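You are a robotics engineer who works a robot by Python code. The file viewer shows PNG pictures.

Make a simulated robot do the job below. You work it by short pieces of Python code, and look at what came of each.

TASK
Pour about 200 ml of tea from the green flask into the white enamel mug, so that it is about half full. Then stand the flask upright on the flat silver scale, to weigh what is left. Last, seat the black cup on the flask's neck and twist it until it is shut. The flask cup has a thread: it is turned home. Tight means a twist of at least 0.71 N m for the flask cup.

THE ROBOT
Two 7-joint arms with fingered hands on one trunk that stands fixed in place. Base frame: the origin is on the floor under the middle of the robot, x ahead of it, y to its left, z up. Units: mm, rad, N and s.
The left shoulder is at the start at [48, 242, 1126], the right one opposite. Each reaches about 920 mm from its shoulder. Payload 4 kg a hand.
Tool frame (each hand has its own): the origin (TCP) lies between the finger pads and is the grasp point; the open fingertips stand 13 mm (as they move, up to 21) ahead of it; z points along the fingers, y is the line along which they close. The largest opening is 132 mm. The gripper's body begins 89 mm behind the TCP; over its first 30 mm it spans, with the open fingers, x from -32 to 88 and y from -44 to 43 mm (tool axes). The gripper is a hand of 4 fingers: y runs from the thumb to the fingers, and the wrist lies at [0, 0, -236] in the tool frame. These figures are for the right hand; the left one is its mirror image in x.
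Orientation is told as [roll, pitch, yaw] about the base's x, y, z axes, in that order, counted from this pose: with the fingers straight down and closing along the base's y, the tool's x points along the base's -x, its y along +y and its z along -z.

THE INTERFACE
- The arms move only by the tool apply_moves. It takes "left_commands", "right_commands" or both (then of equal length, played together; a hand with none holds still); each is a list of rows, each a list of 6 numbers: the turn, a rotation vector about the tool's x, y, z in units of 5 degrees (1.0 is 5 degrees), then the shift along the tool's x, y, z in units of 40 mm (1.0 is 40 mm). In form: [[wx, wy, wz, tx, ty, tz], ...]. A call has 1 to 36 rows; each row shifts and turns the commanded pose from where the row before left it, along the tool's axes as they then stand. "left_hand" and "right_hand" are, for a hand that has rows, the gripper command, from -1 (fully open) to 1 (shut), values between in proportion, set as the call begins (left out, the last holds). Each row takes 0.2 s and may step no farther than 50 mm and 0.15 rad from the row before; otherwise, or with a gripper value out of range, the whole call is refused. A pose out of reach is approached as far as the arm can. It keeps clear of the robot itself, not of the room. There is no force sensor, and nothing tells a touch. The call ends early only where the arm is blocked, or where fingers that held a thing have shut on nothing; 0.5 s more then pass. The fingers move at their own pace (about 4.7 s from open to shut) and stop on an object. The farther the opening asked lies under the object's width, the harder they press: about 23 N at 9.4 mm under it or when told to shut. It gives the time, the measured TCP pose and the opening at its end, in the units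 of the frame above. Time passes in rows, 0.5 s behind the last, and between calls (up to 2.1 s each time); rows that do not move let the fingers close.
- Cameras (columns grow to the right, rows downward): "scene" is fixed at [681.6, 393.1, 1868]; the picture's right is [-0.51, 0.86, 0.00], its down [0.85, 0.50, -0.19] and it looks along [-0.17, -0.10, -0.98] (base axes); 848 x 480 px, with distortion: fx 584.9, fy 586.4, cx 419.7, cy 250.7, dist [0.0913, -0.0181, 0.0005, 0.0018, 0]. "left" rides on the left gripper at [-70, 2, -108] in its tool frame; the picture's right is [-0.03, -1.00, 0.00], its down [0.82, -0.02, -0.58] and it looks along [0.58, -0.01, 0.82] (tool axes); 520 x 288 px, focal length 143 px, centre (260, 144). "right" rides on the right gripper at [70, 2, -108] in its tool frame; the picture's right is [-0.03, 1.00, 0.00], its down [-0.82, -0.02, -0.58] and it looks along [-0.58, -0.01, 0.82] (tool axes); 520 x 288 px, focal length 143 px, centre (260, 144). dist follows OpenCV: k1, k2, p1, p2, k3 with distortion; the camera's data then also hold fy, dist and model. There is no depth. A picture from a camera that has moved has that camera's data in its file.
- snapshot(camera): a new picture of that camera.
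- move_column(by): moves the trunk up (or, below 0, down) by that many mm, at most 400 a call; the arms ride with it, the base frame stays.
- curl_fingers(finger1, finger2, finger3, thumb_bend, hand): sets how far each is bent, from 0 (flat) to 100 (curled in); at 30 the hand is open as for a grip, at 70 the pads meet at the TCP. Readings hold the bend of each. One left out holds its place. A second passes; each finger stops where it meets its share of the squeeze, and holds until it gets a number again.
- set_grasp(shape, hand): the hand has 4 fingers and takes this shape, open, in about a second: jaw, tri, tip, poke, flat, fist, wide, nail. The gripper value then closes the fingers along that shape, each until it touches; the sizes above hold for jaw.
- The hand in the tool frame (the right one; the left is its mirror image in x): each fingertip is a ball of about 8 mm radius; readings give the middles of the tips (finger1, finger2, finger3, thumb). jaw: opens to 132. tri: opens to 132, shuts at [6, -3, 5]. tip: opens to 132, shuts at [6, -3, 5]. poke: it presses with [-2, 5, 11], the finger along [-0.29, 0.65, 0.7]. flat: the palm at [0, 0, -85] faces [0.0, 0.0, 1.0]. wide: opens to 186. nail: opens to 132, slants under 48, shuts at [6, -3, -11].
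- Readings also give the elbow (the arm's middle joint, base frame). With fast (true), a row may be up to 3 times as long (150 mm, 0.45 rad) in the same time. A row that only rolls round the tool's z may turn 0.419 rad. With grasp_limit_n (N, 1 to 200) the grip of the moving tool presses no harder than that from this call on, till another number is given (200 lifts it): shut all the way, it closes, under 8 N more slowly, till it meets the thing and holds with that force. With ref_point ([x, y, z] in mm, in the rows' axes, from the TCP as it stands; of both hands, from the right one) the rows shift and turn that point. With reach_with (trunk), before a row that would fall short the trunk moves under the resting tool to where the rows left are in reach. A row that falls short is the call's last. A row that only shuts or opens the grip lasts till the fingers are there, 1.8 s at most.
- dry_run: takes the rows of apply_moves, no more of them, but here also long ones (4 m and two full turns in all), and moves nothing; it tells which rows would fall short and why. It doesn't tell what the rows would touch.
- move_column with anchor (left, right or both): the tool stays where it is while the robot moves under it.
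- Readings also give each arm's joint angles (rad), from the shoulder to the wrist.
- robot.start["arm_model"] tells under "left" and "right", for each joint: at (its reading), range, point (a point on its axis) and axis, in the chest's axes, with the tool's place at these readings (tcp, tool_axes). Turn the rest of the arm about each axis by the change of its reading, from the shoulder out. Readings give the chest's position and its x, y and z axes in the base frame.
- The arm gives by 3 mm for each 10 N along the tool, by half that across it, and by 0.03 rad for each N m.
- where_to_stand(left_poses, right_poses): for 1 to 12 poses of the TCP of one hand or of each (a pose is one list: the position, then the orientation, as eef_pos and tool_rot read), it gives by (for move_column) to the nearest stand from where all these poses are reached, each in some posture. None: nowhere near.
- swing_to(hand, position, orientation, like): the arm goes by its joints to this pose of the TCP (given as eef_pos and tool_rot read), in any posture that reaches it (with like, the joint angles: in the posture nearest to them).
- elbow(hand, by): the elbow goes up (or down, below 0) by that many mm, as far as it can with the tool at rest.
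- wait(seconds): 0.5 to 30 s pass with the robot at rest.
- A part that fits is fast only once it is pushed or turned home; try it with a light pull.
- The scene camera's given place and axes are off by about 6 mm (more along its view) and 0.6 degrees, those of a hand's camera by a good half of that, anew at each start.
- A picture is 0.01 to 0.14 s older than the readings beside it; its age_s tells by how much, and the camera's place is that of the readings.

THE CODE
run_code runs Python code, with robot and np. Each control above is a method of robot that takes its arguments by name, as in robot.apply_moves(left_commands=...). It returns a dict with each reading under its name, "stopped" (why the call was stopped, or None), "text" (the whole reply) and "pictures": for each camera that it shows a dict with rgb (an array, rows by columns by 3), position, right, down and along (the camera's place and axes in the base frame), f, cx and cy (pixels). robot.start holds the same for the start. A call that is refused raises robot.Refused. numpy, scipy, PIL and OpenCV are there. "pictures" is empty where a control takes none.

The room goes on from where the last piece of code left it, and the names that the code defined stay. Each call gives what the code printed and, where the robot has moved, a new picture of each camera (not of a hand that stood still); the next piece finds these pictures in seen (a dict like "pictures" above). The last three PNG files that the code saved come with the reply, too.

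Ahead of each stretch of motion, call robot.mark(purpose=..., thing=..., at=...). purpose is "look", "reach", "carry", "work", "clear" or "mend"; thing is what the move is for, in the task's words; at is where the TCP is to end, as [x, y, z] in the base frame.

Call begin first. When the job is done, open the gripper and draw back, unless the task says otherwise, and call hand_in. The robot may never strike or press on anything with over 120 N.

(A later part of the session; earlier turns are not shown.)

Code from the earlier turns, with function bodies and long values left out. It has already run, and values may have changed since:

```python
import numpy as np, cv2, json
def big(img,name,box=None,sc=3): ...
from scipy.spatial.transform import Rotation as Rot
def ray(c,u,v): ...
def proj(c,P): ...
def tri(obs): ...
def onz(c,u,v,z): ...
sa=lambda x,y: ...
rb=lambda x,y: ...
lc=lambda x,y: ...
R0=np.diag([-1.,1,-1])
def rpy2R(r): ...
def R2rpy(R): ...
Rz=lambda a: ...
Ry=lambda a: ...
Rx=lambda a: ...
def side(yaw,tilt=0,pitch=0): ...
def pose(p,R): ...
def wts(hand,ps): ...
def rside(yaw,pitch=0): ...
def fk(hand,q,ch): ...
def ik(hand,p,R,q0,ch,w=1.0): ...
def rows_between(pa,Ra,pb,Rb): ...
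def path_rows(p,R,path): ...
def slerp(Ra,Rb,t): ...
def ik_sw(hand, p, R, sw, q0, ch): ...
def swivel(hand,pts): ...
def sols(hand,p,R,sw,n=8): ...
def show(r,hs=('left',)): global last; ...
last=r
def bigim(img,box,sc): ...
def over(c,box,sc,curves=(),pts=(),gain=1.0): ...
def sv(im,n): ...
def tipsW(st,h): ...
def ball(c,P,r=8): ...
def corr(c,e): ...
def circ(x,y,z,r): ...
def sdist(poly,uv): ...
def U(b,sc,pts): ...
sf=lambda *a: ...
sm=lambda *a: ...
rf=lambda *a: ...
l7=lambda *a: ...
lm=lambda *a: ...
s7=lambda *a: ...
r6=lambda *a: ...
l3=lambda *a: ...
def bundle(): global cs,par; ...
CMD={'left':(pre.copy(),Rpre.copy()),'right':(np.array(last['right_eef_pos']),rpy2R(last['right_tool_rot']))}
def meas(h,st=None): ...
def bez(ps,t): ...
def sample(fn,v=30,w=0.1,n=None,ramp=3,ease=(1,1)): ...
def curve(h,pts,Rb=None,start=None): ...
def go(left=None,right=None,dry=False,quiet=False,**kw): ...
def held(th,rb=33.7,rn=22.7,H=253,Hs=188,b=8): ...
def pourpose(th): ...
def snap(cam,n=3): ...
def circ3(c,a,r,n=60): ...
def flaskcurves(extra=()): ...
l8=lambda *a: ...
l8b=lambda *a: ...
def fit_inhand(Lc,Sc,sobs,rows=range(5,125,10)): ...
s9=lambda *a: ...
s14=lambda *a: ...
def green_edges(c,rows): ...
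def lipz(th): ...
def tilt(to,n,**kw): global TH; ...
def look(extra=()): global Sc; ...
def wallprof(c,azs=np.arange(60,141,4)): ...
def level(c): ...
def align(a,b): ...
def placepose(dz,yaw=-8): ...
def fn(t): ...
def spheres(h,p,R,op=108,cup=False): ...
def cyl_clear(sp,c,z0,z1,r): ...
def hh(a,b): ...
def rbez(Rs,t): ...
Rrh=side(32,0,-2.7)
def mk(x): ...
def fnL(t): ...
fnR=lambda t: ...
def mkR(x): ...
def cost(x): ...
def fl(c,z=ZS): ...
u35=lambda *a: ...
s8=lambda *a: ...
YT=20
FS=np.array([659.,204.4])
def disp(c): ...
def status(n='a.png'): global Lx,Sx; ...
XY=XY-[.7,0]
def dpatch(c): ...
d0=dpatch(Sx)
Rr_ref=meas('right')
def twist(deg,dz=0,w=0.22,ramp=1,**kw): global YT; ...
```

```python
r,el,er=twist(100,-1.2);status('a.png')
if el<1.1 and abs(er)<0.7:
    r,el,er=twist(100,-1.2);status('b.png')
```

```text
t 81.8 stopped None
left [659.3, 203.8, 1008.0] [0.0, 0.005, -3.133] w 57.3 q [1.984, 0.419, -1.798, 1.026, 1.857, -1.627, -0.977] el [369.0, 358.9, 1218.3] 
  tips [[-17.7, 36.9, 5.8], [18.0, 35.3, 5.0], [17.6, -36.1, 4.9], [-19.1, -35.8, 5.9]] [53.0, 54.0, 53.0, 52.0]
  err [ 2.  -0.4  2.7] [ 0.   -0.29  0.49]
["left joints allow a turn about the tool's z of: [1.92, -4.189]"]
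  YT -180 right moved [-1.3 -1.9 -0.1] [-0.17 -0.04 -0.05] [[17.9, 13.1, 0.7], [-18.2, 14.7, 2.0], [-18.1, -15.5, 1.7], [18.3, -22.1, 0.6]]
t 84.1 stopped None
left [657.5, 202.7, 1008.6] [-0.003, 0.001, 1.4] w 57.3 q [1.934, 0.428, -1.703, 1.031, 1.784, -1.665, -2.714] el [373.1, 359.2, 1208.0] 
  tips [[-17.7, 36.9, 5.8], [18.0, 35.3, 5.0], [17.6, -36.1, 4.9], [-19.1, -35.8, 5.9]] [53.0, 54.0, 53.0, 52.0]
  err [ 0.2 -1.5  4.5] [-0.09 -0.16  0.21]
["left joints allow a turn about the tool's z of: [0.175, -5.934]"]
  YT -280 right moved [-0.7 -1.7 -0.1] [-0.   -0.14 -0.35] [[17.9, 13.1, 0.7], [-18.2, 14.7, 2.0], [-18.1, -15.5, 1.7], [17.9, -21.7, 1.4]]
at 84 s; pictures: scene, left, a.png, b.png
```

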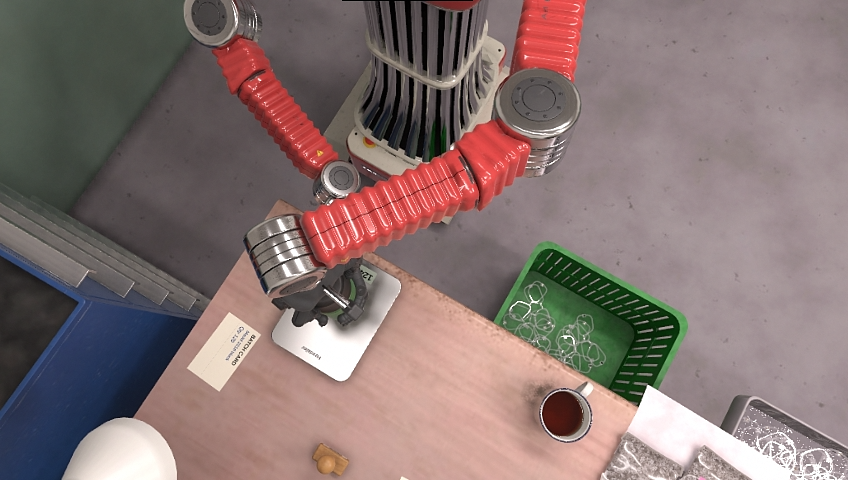

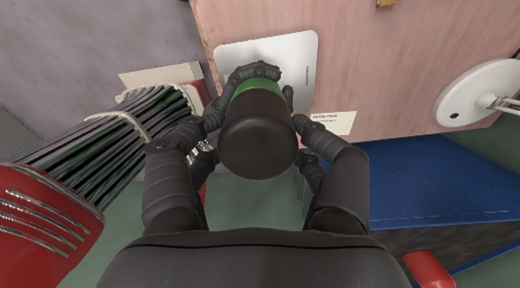

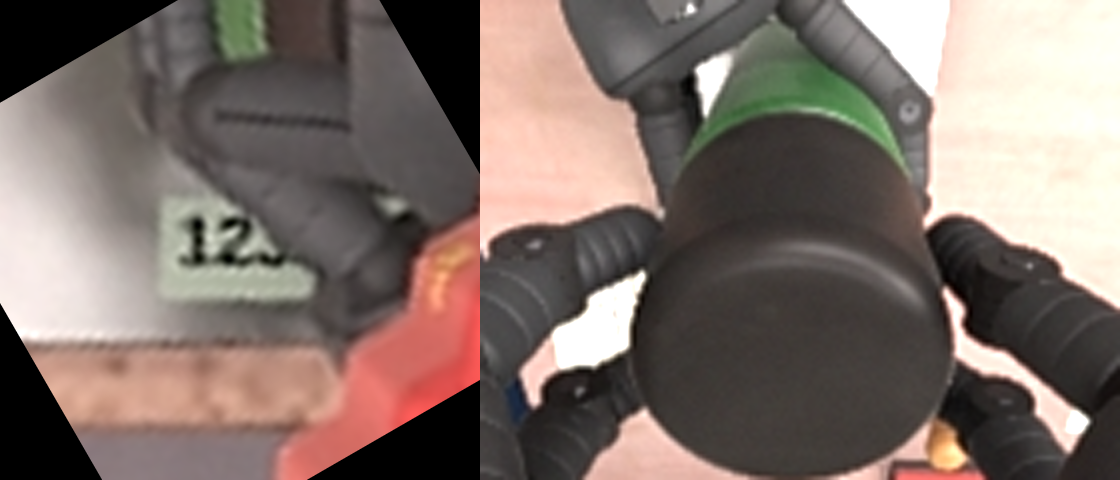

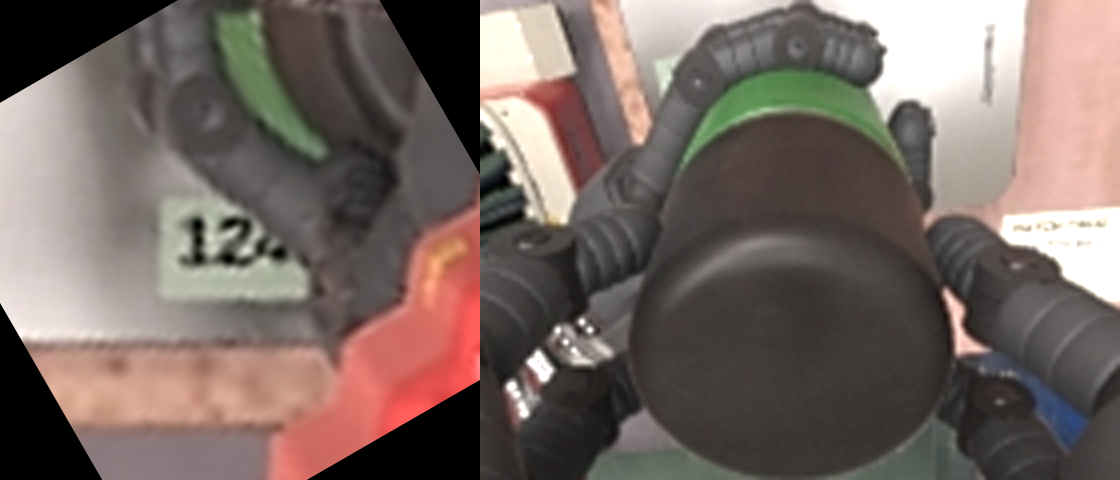

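```python
def rewind(deg,z):
    global YT
    a=YT;p=CMD['left'][0];p1=np.r_[XY,z]
    path=sample(curve('left',[p1]),n=2,ease=(0,0));path+=[path[-1]]*3
    path+=sample(lambda t:(p1,Rz(a+deg*t)@R0),w=0.38,ramp=2)
    r=go(left=path,left_hand=-0.16);YT=a+deg;return r
XY=np.array([657.5,204.2])
r=rewind(300,1007.3);status('a.png')
if r['stopped'] is None:
    r=go(left=[CMD['left']]*5,left_hand=1);status('b.png')
```

```text
t 88.8 stopped None
left [660.2, 204.3, 1007.2] [0.0, 0.004, 0.346] w 76.9 q [2.114, 0.367, -2.101, 1.021, 2.107, -1.497, 2.443] el [361.0, 344.7, 1256.3] 
  tips [[-18.0, 46.4, 5.0], [18.1, 46.8, 5.0], [18.1, -46.2, 4.6], [-19.3, -46.2, 5.3]] [47.0, 47.0, 47.0, 47.0]
  err [ 2.7  0.1 -0.1] [-0.08  0.22 -0.18]
["left joints allow a turn about the tool's z of: [5.411, -0.698]"]
t 90.8 stopped None
left [660.1, 204.6, 1007.2] [-0.001, 0.006, 0.35] w 57.0 q [2.114, 0.367, -2.1, 1.021, 2.107, -1.499, 2.445] el [360.6, 345.3, 1254.7] 
  tips [[-17.8, 36.9, 5.3], [17.4, 36.1, 5.1], [17.4, -36.0, 5.6], [-19.5, -35.2, 5.3]] [53.0, 53.0, 53.0, 52.0]
  err [ 2.6  0.4 -0.1] [-0.17  0.3   0.05]
["left joints allow a turn about the tool's z of: [5.411, -0.698]"]
at 91 s; pictures: scene, left, a.png, b.png
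```

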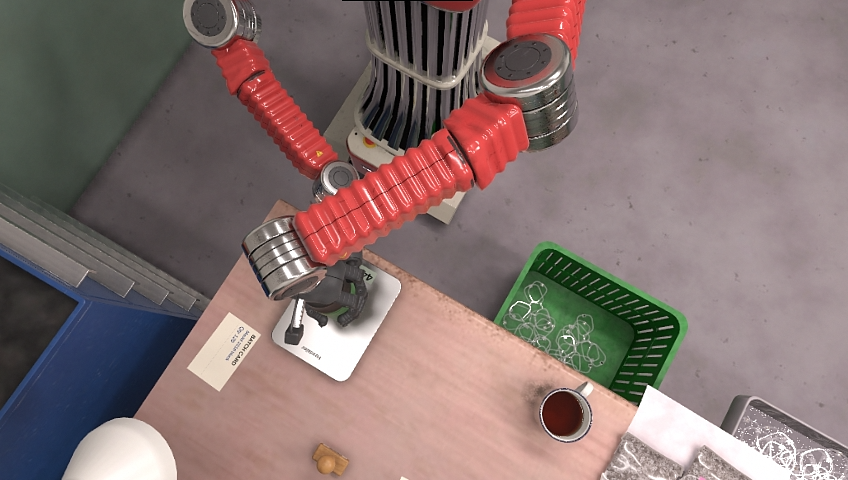

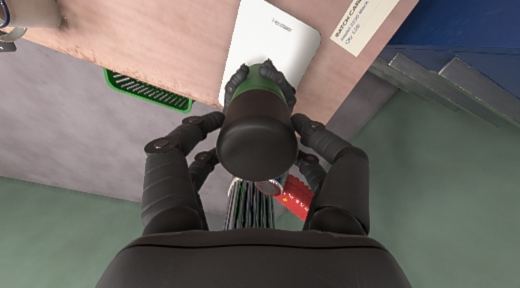

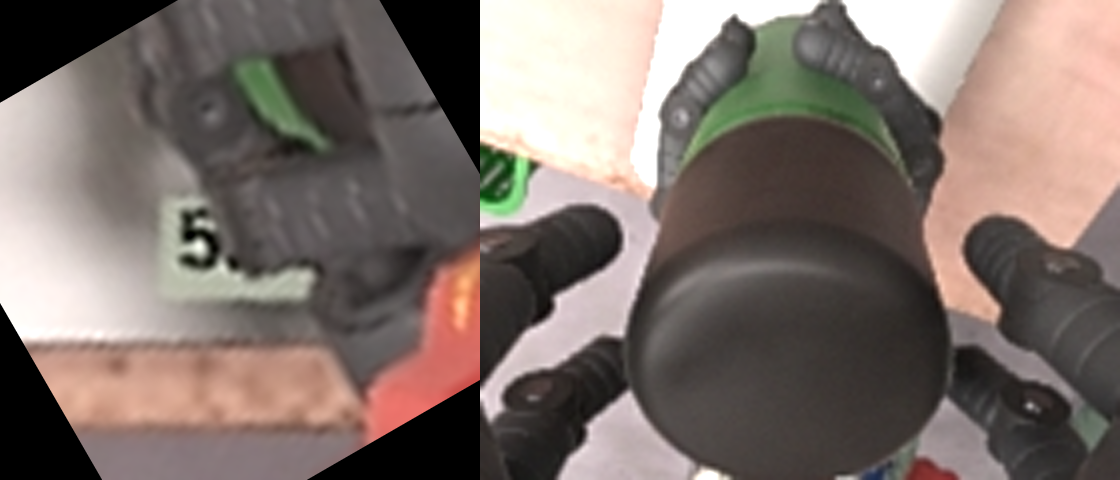

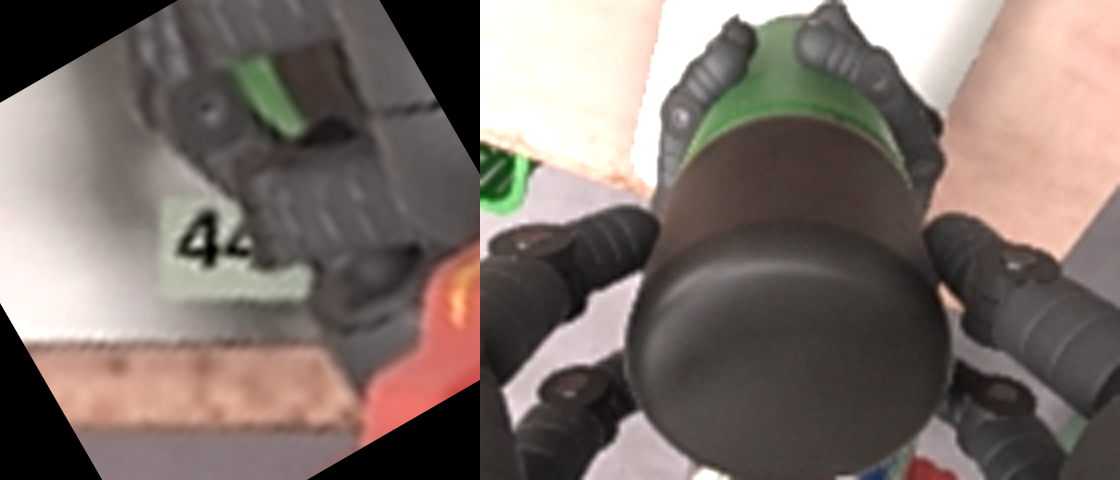

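```python
ims=[]
for i in range(5):
    r,el,er=twist(60,-2.6 if i==0 else -0.7,w=0.2);status();ims.append(disp(Sx)[120:360,100:380])
    if el>1.1 or abs(er)>0.8 or r['stopped']: break
sv(np.hstack(ims),'b.png')
```

```text
t 92.6 stopped None
left [658.5, 205.1, 1006.6] [0.0, 0.004, -0.668] w 57.0 q [2.065, 0.389, -1.993, 1.023, 2.012, -1.545, 1.454] el [367.3, 350.0, 1240.0] 
  tips [[-17.8, 36.9, 5.3], [17.4, 36.1, 5.1], [17.4, -36.0, 5.6], [-19.6, -35.8, 5.7]] [52.0, 53.0, 53.0, 52.0]
  err [1.  0.9 1.9] [0.14 0.18 1.73]
["left joints allow a turn about the tool's z of: [4.363, -1.745]"]
  YT -40 right moved [ 1.8 -1.2  0.1] [ 0.15 -0.1  -1.83] [[17.7, 12.5, 0.2], [-17.8, 13.8, 1.9], [-17.9, -16.2, 1.2], [18.4, -22.3, 1.3]]
at 93 s; pictures: scene, left, a.png, b.png
```

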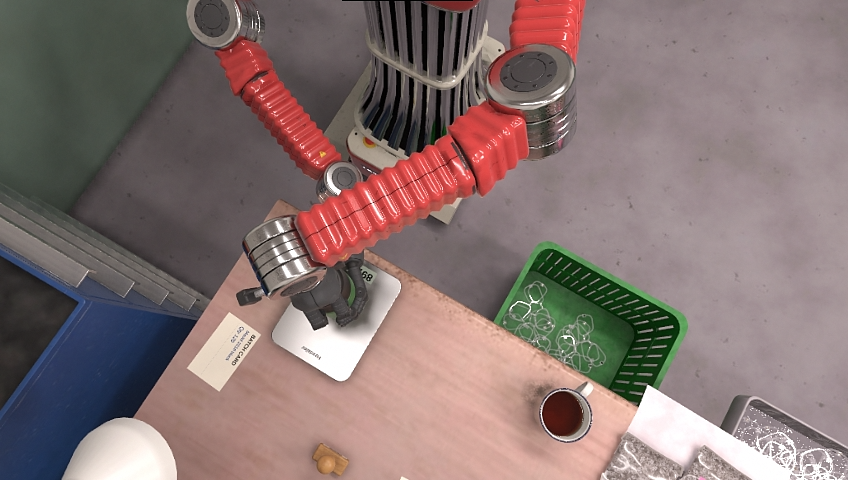

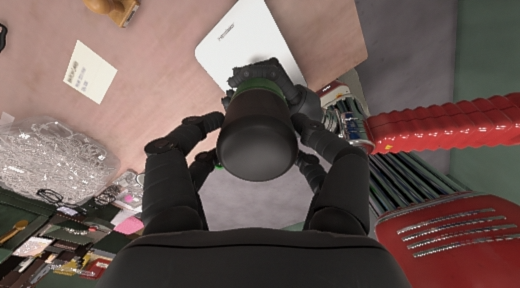

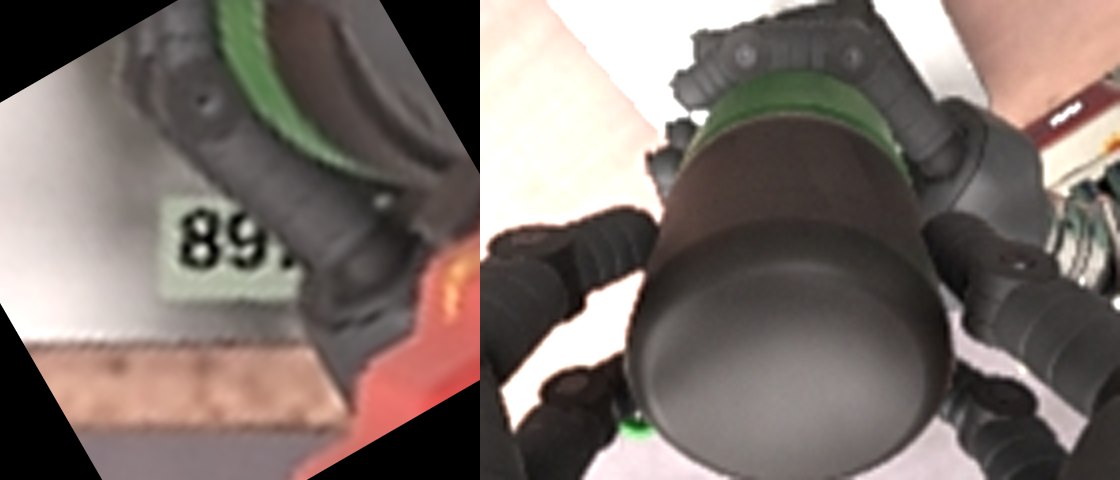

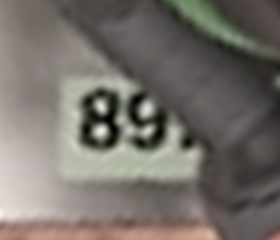

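```python
r,el,er=twist(8,0,w=0.06);status()
```

```text
t 93.6 stopped None
left [658.4, 205.0, 1006.5] [-0.002, 0.004, -0.794] w 57.0 q [2.056, 0.394, -1.972, 1.026, 1.995, -1.55, 1.333] el [365.2, 351.6, 1239.1] 
  tips [[-17.8, 36.9, 5.3], [17.4, 36.1, 5.1], [17.9, -37.2, 5.6], [-19.6, -35.8, 5.7]] [52.0, 53.0, 53.0, 52.0]
  err [0.9 0.8 1.8] [0.09 0.24 2.51]
["left joints allow a turn about the tool's z of: [4.189, -1.92]"]
  YT -48 right moved [ 2.  -1.5  0. ] [ 0.18 -0.01 -2.46] [[17.7, 12.2, 0.0], [-17.9, 12.7, 2.3], [-17.9, -16.2, 1.2], [18.4, -22.3, 1.3]]
at 94 s; pictures: scene, left, a.png
```

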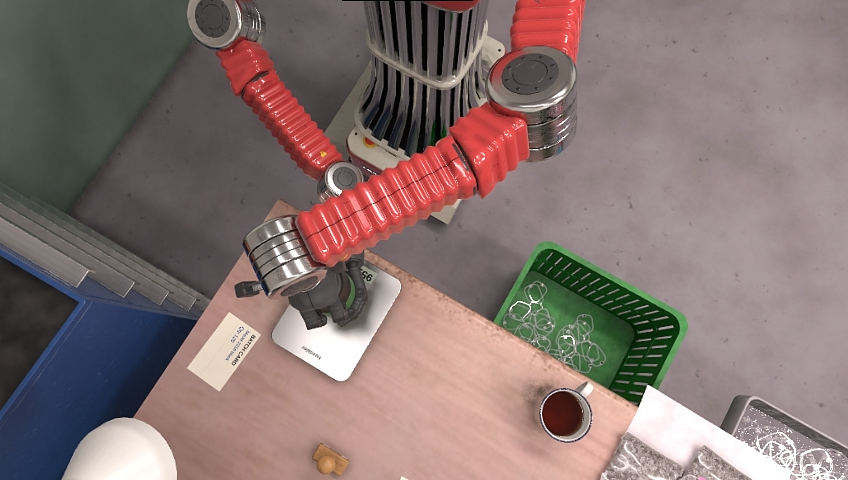

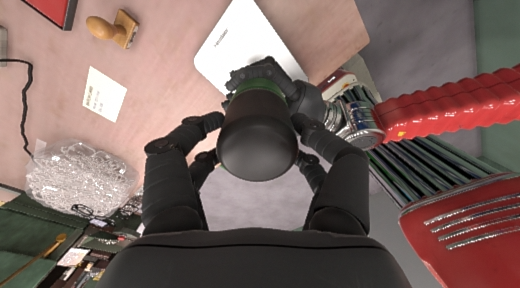

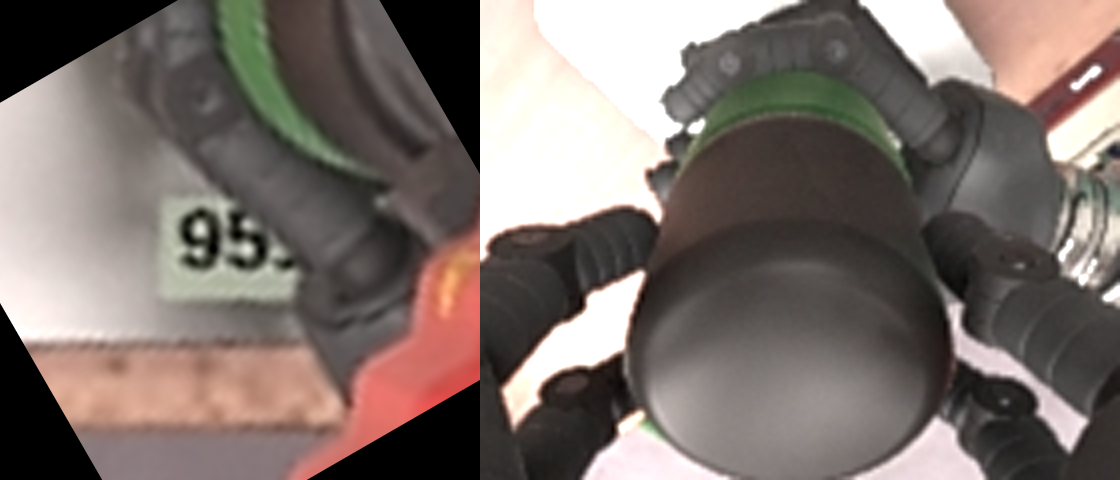

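```python
Lb=Lx
r,el,er=twist(-4,4,w=0.05);status()
print(np.abs(Lb['rgb'][85:185,215:300]-Lx['rgb'][85:185,215:300]).mean())
```

```text
t 94.6 stopped None
left [658.7, 204.9, 1007.0] [-0.006, 0.002, -0.748] w 57.0 q [2.072, 0.389, -2.005, 1.025, 2.026, -1.538, 1.374] el [366.5, 348.5, 1244.0] 
  tips [[-17.8, 36.9, 5.3], [17.4, 36.1, 5.1], [18.3, -36.5, 4.4], [-19.7, -36.5, 5.6]] [52.0, 53.0, 53.0, 52.0]
  err [ 1.2  0.7 -1.7] [-0.17  0.32  1.14]
["left joints allow a turn about the tool's z of: [4.363, -1.745]"]
  YT -44 right moved [ 1.5 -0.8  0. ] [ 0.09  0.06 -1.2 ] [[17.7, 12.2, 0.0], [-18.5, 13.1, 1.0], [-17.9, -16.2, 1.2], [18.4, -22.3, 1.3]]
9.065961
at 95 s; pictures: scene, a.png
```

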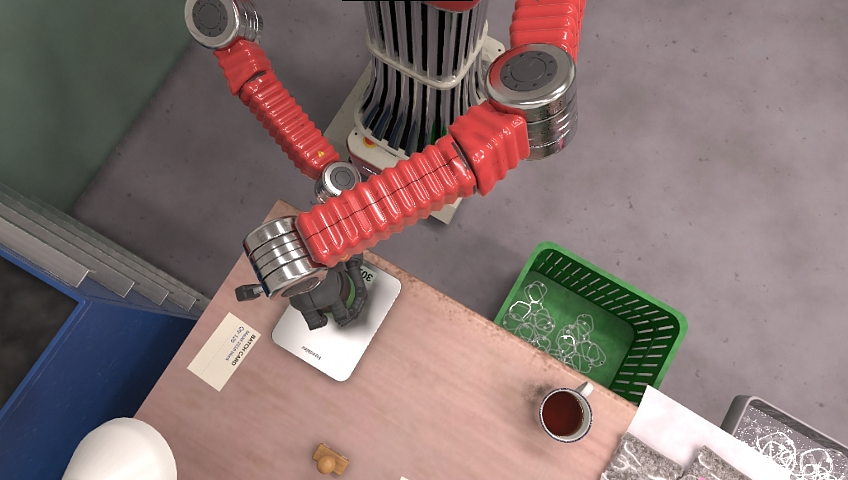

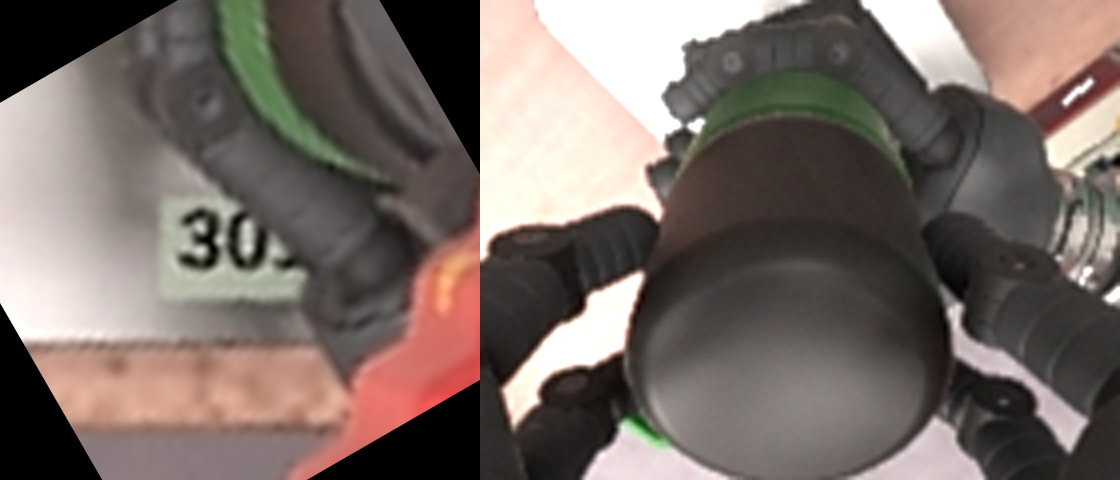

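```python
pl0=CMD['left'][0];pend=np.array([545,300,1100.])
pathL=sample(curve('left',[pl0+[0,0,70],pl0+[-10,10,100],pend]),v=24)
pathR=[CMD['right']]*12+sample(curve('right',[CMD['right'][0]-Rrh[:,2]*190]),v=30)
pathL+=[pathL[-1]]*(len(pathR)-len(pathL))
print([round(cyl_clear(spheres('left',p,R,85),FS,768,1029,35)) for p,R in pathL])
r=go(left=pathL,right=pathR,dry=True)
if r['text'].startswith('every'):
    robot.mark(purpose='clear',thing='black cup',at=pend.tolist())
    r=go(left=[CMD['left']]*4,left_hand=-0.6)
    robot.mark(purpose='clear',thing='green flask',at=pathR[-1][0].tolist())
    r=go(left=pathL,right=pathR,right_hand=-1,left_hand=-1)
    SE=snap('scene');RE=snap('right');LE=snap('left')
    sv(over(SE,(240,220,620,460),4.5),'a.png');sv(over(RE,(200,0,320,190),7,gain=1.7)[::-1,::-1].copy(),'b.png');print(level(SE))
```

```text
[8, 8, 10, 26, 42, 54, 64, 75, 88, 99, 108, 112, 112, 112, 112, 112, 112, 112, 112, 112, 112, 112]
every row is in reach
left fingertips at the last pose, as now bent (base frame): [[585.0, 313.0, 1095.0], [558.0, 338.0, 1095.0], [508.0, 286.0, 1095.0], [535.0, 260.0, 1095.0]]
right fingertips at the last pose, as now bent (base frame): [[528.0, 137.0, 865.0], [526.0, 137.0, 901.0], [542.0, 113.0, 901.0], [546.0, 108.0, 865.0]]
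t 97.1 stopped None
left [658.1, 203.4, 1008.2] [-0.006, -0.001, -0.765] w 105.9 q [2.072, 0.389, -2.002, 1.021, 2.026, -1.539, 1.353] el [364.4, 350.7, 1241.9] 
  tips [[-18.2, 60.9, 6.0], [18.1, 61.5, 5.7], [18.4, -59.7, 6.4], [-19.7, -61.0, 5.9]] [38.0, 38.0, 38.0, 38.0]
  err [ 0.6 -0.8 -0.5] [-0.29  0.2   0.17]
["left joints allow a turn about the tool's z of: [4.363, -1.745]"]
t 101.8 stopped None
left [545.6, 299.1, 1099.9] [-0.002, 0.003, -0.764] w 131.9 q [2.354, 0.768, -1.997, 1.478, 2.032, -1.689, 1.44] el [270.1, 467.9, 1286.1] 
  tips [[-18.3, 73.7, 5.6], [17.6, 73.8, 6.4], [17.9, -73.4, 6.4], [-19.4, -74.4, 4.9]] [30.0, 30.0, 29.0, 30.0]
right [535.2, 125.4, 883.8] [3.132, -1.521, -2.577] w 130.6 q [1.089, 0.314, -1.717, 1.881, -0.752, -1.101, 0.155] el [332.1, -324.0, 929.8] 
  tips [[17.9, 74.1, 5.2], [-18.0, 73.8, 5.5], [-18.0, -73.7, 5.0], [17.8, -73.7, 4.6]] [30.0, 30.0, 30.0, 31.0]
  err [ 0.6 -0.9 -0.1] [0.04 0.2  0.23]
  err [2.47 0.1  1.87] [ 0.1  -0.12 -0.2 ]
["left joints allow a turn about the tool's z of: [4.538, -1.745]", "right joints allow a turn about the tool's z of: [4.189, -4.014]"]
42.0
at 102 s; pictures: scene, right, left, a.png, b.png
```

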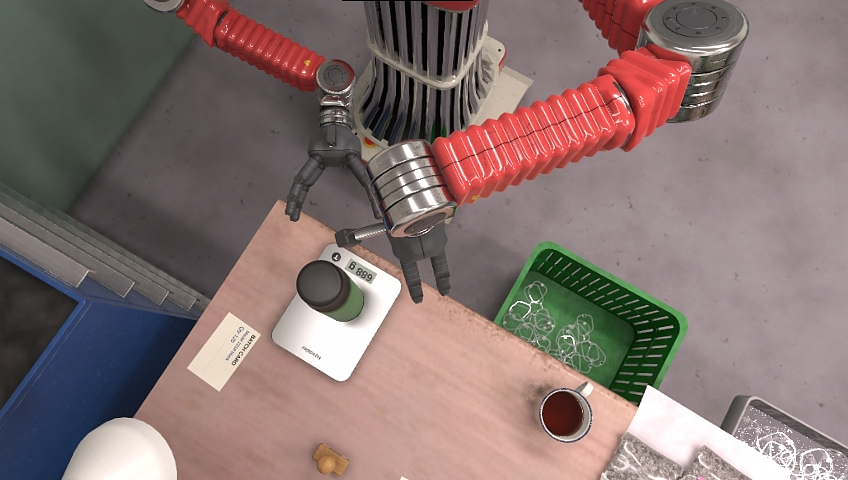

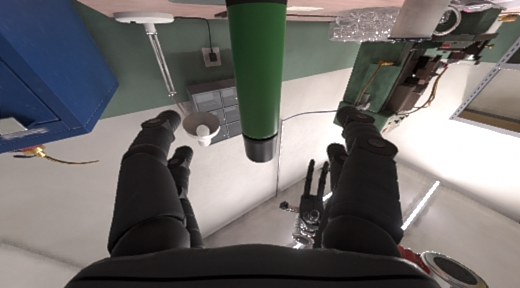

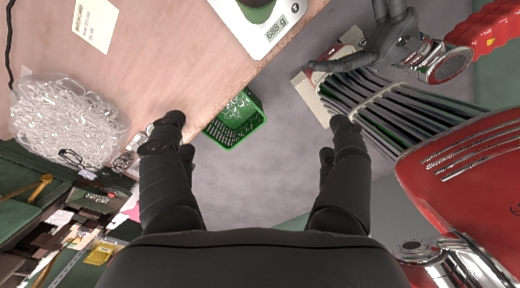

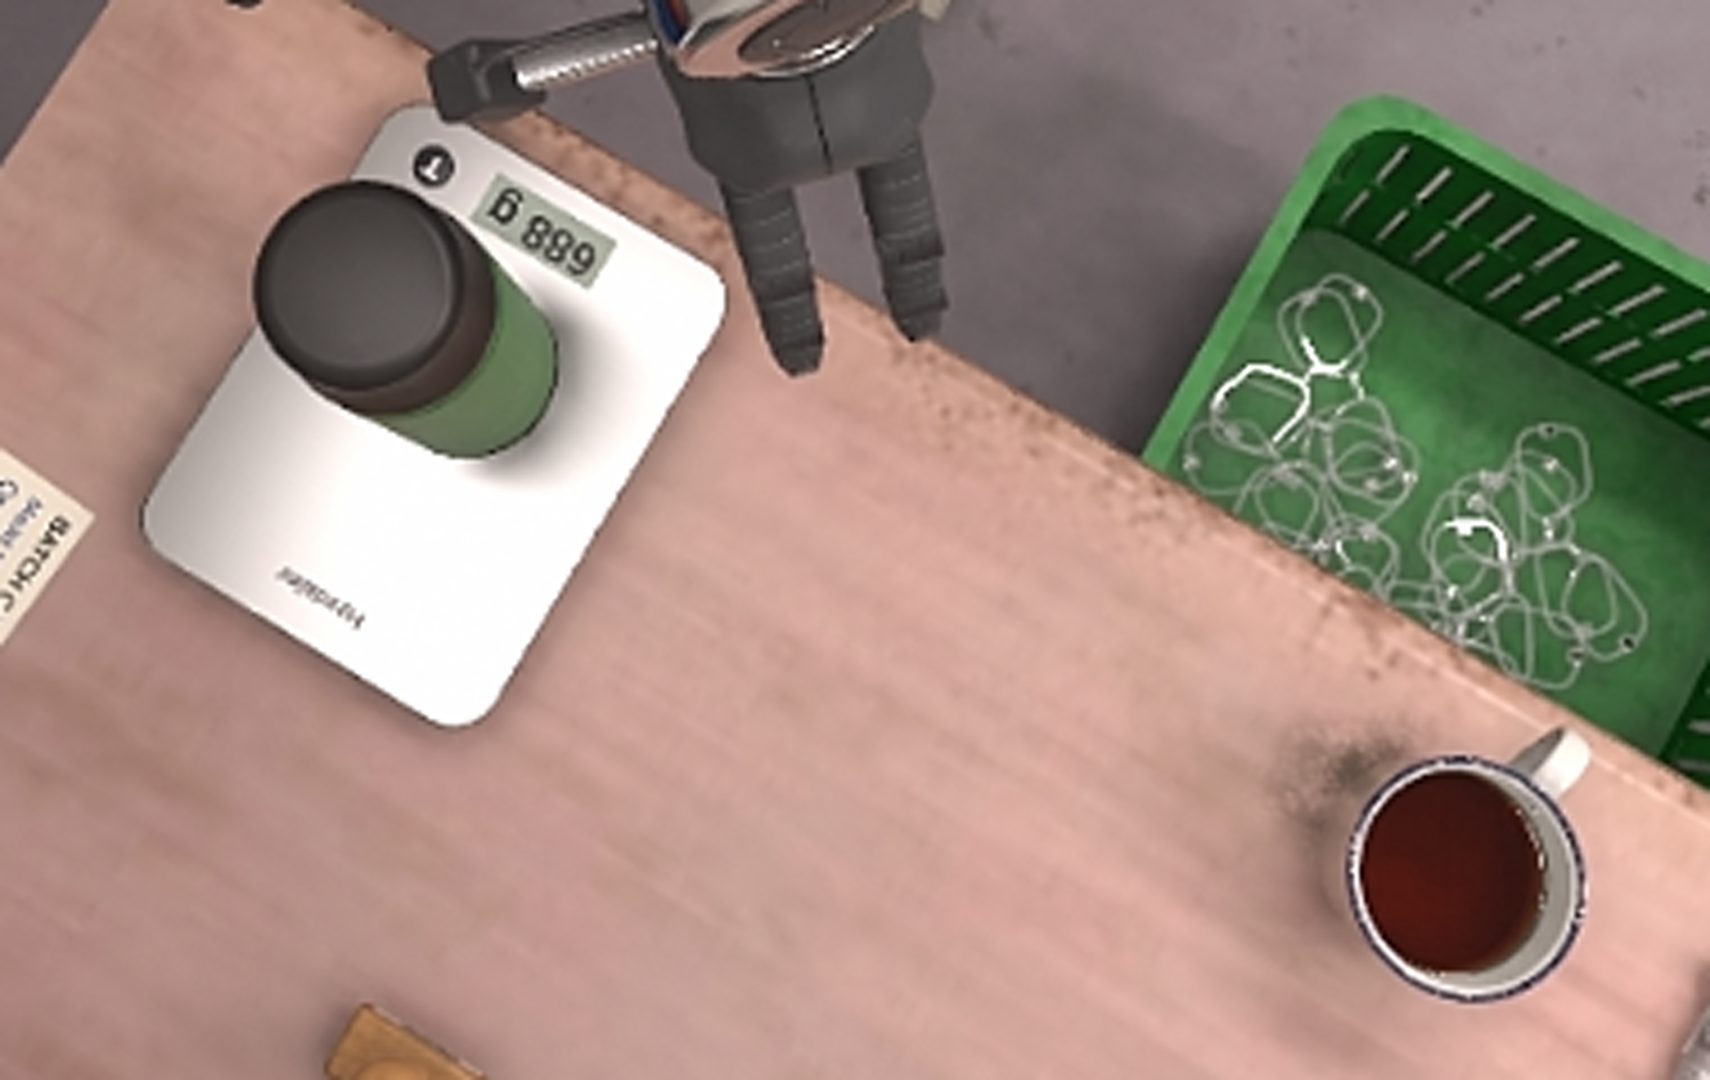

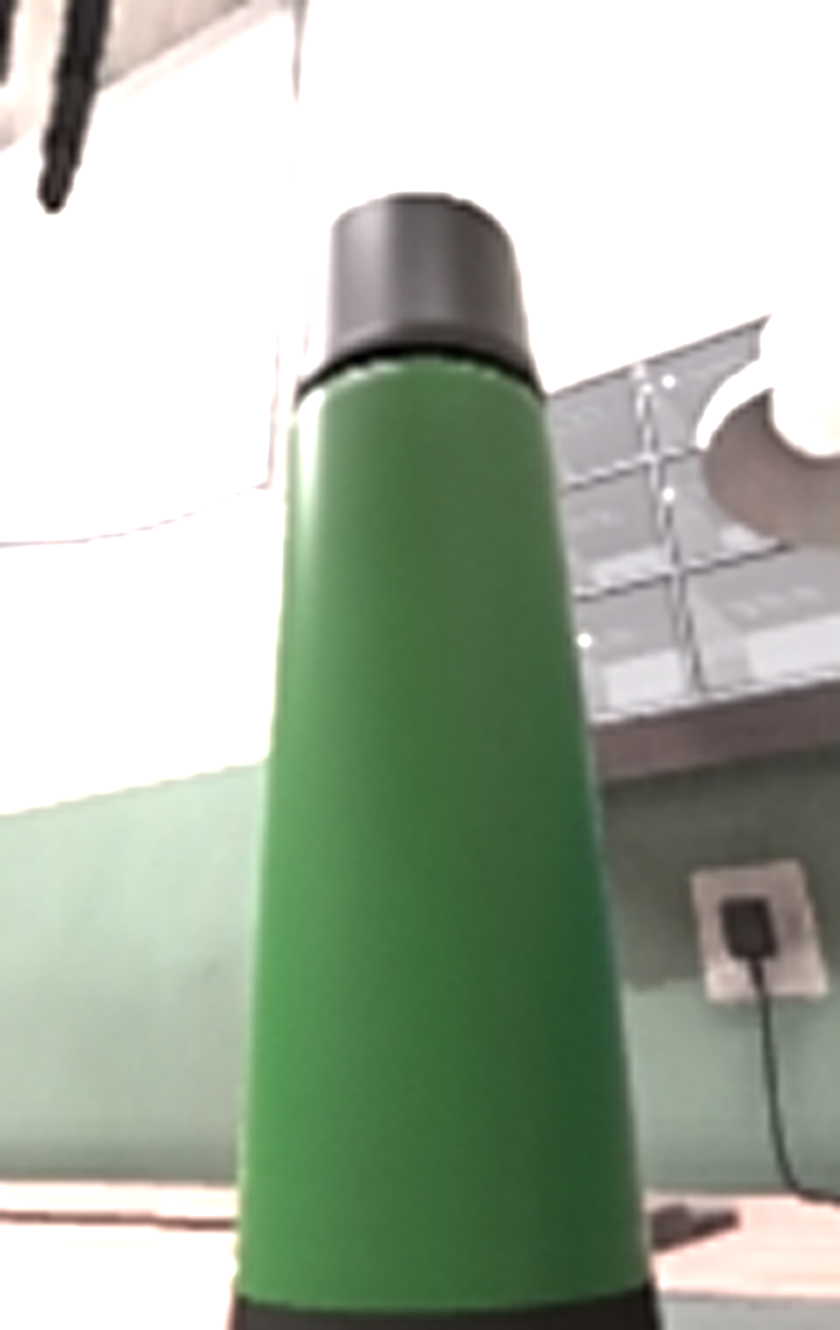

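Request:
hand_in()

```text
Handed in.
```

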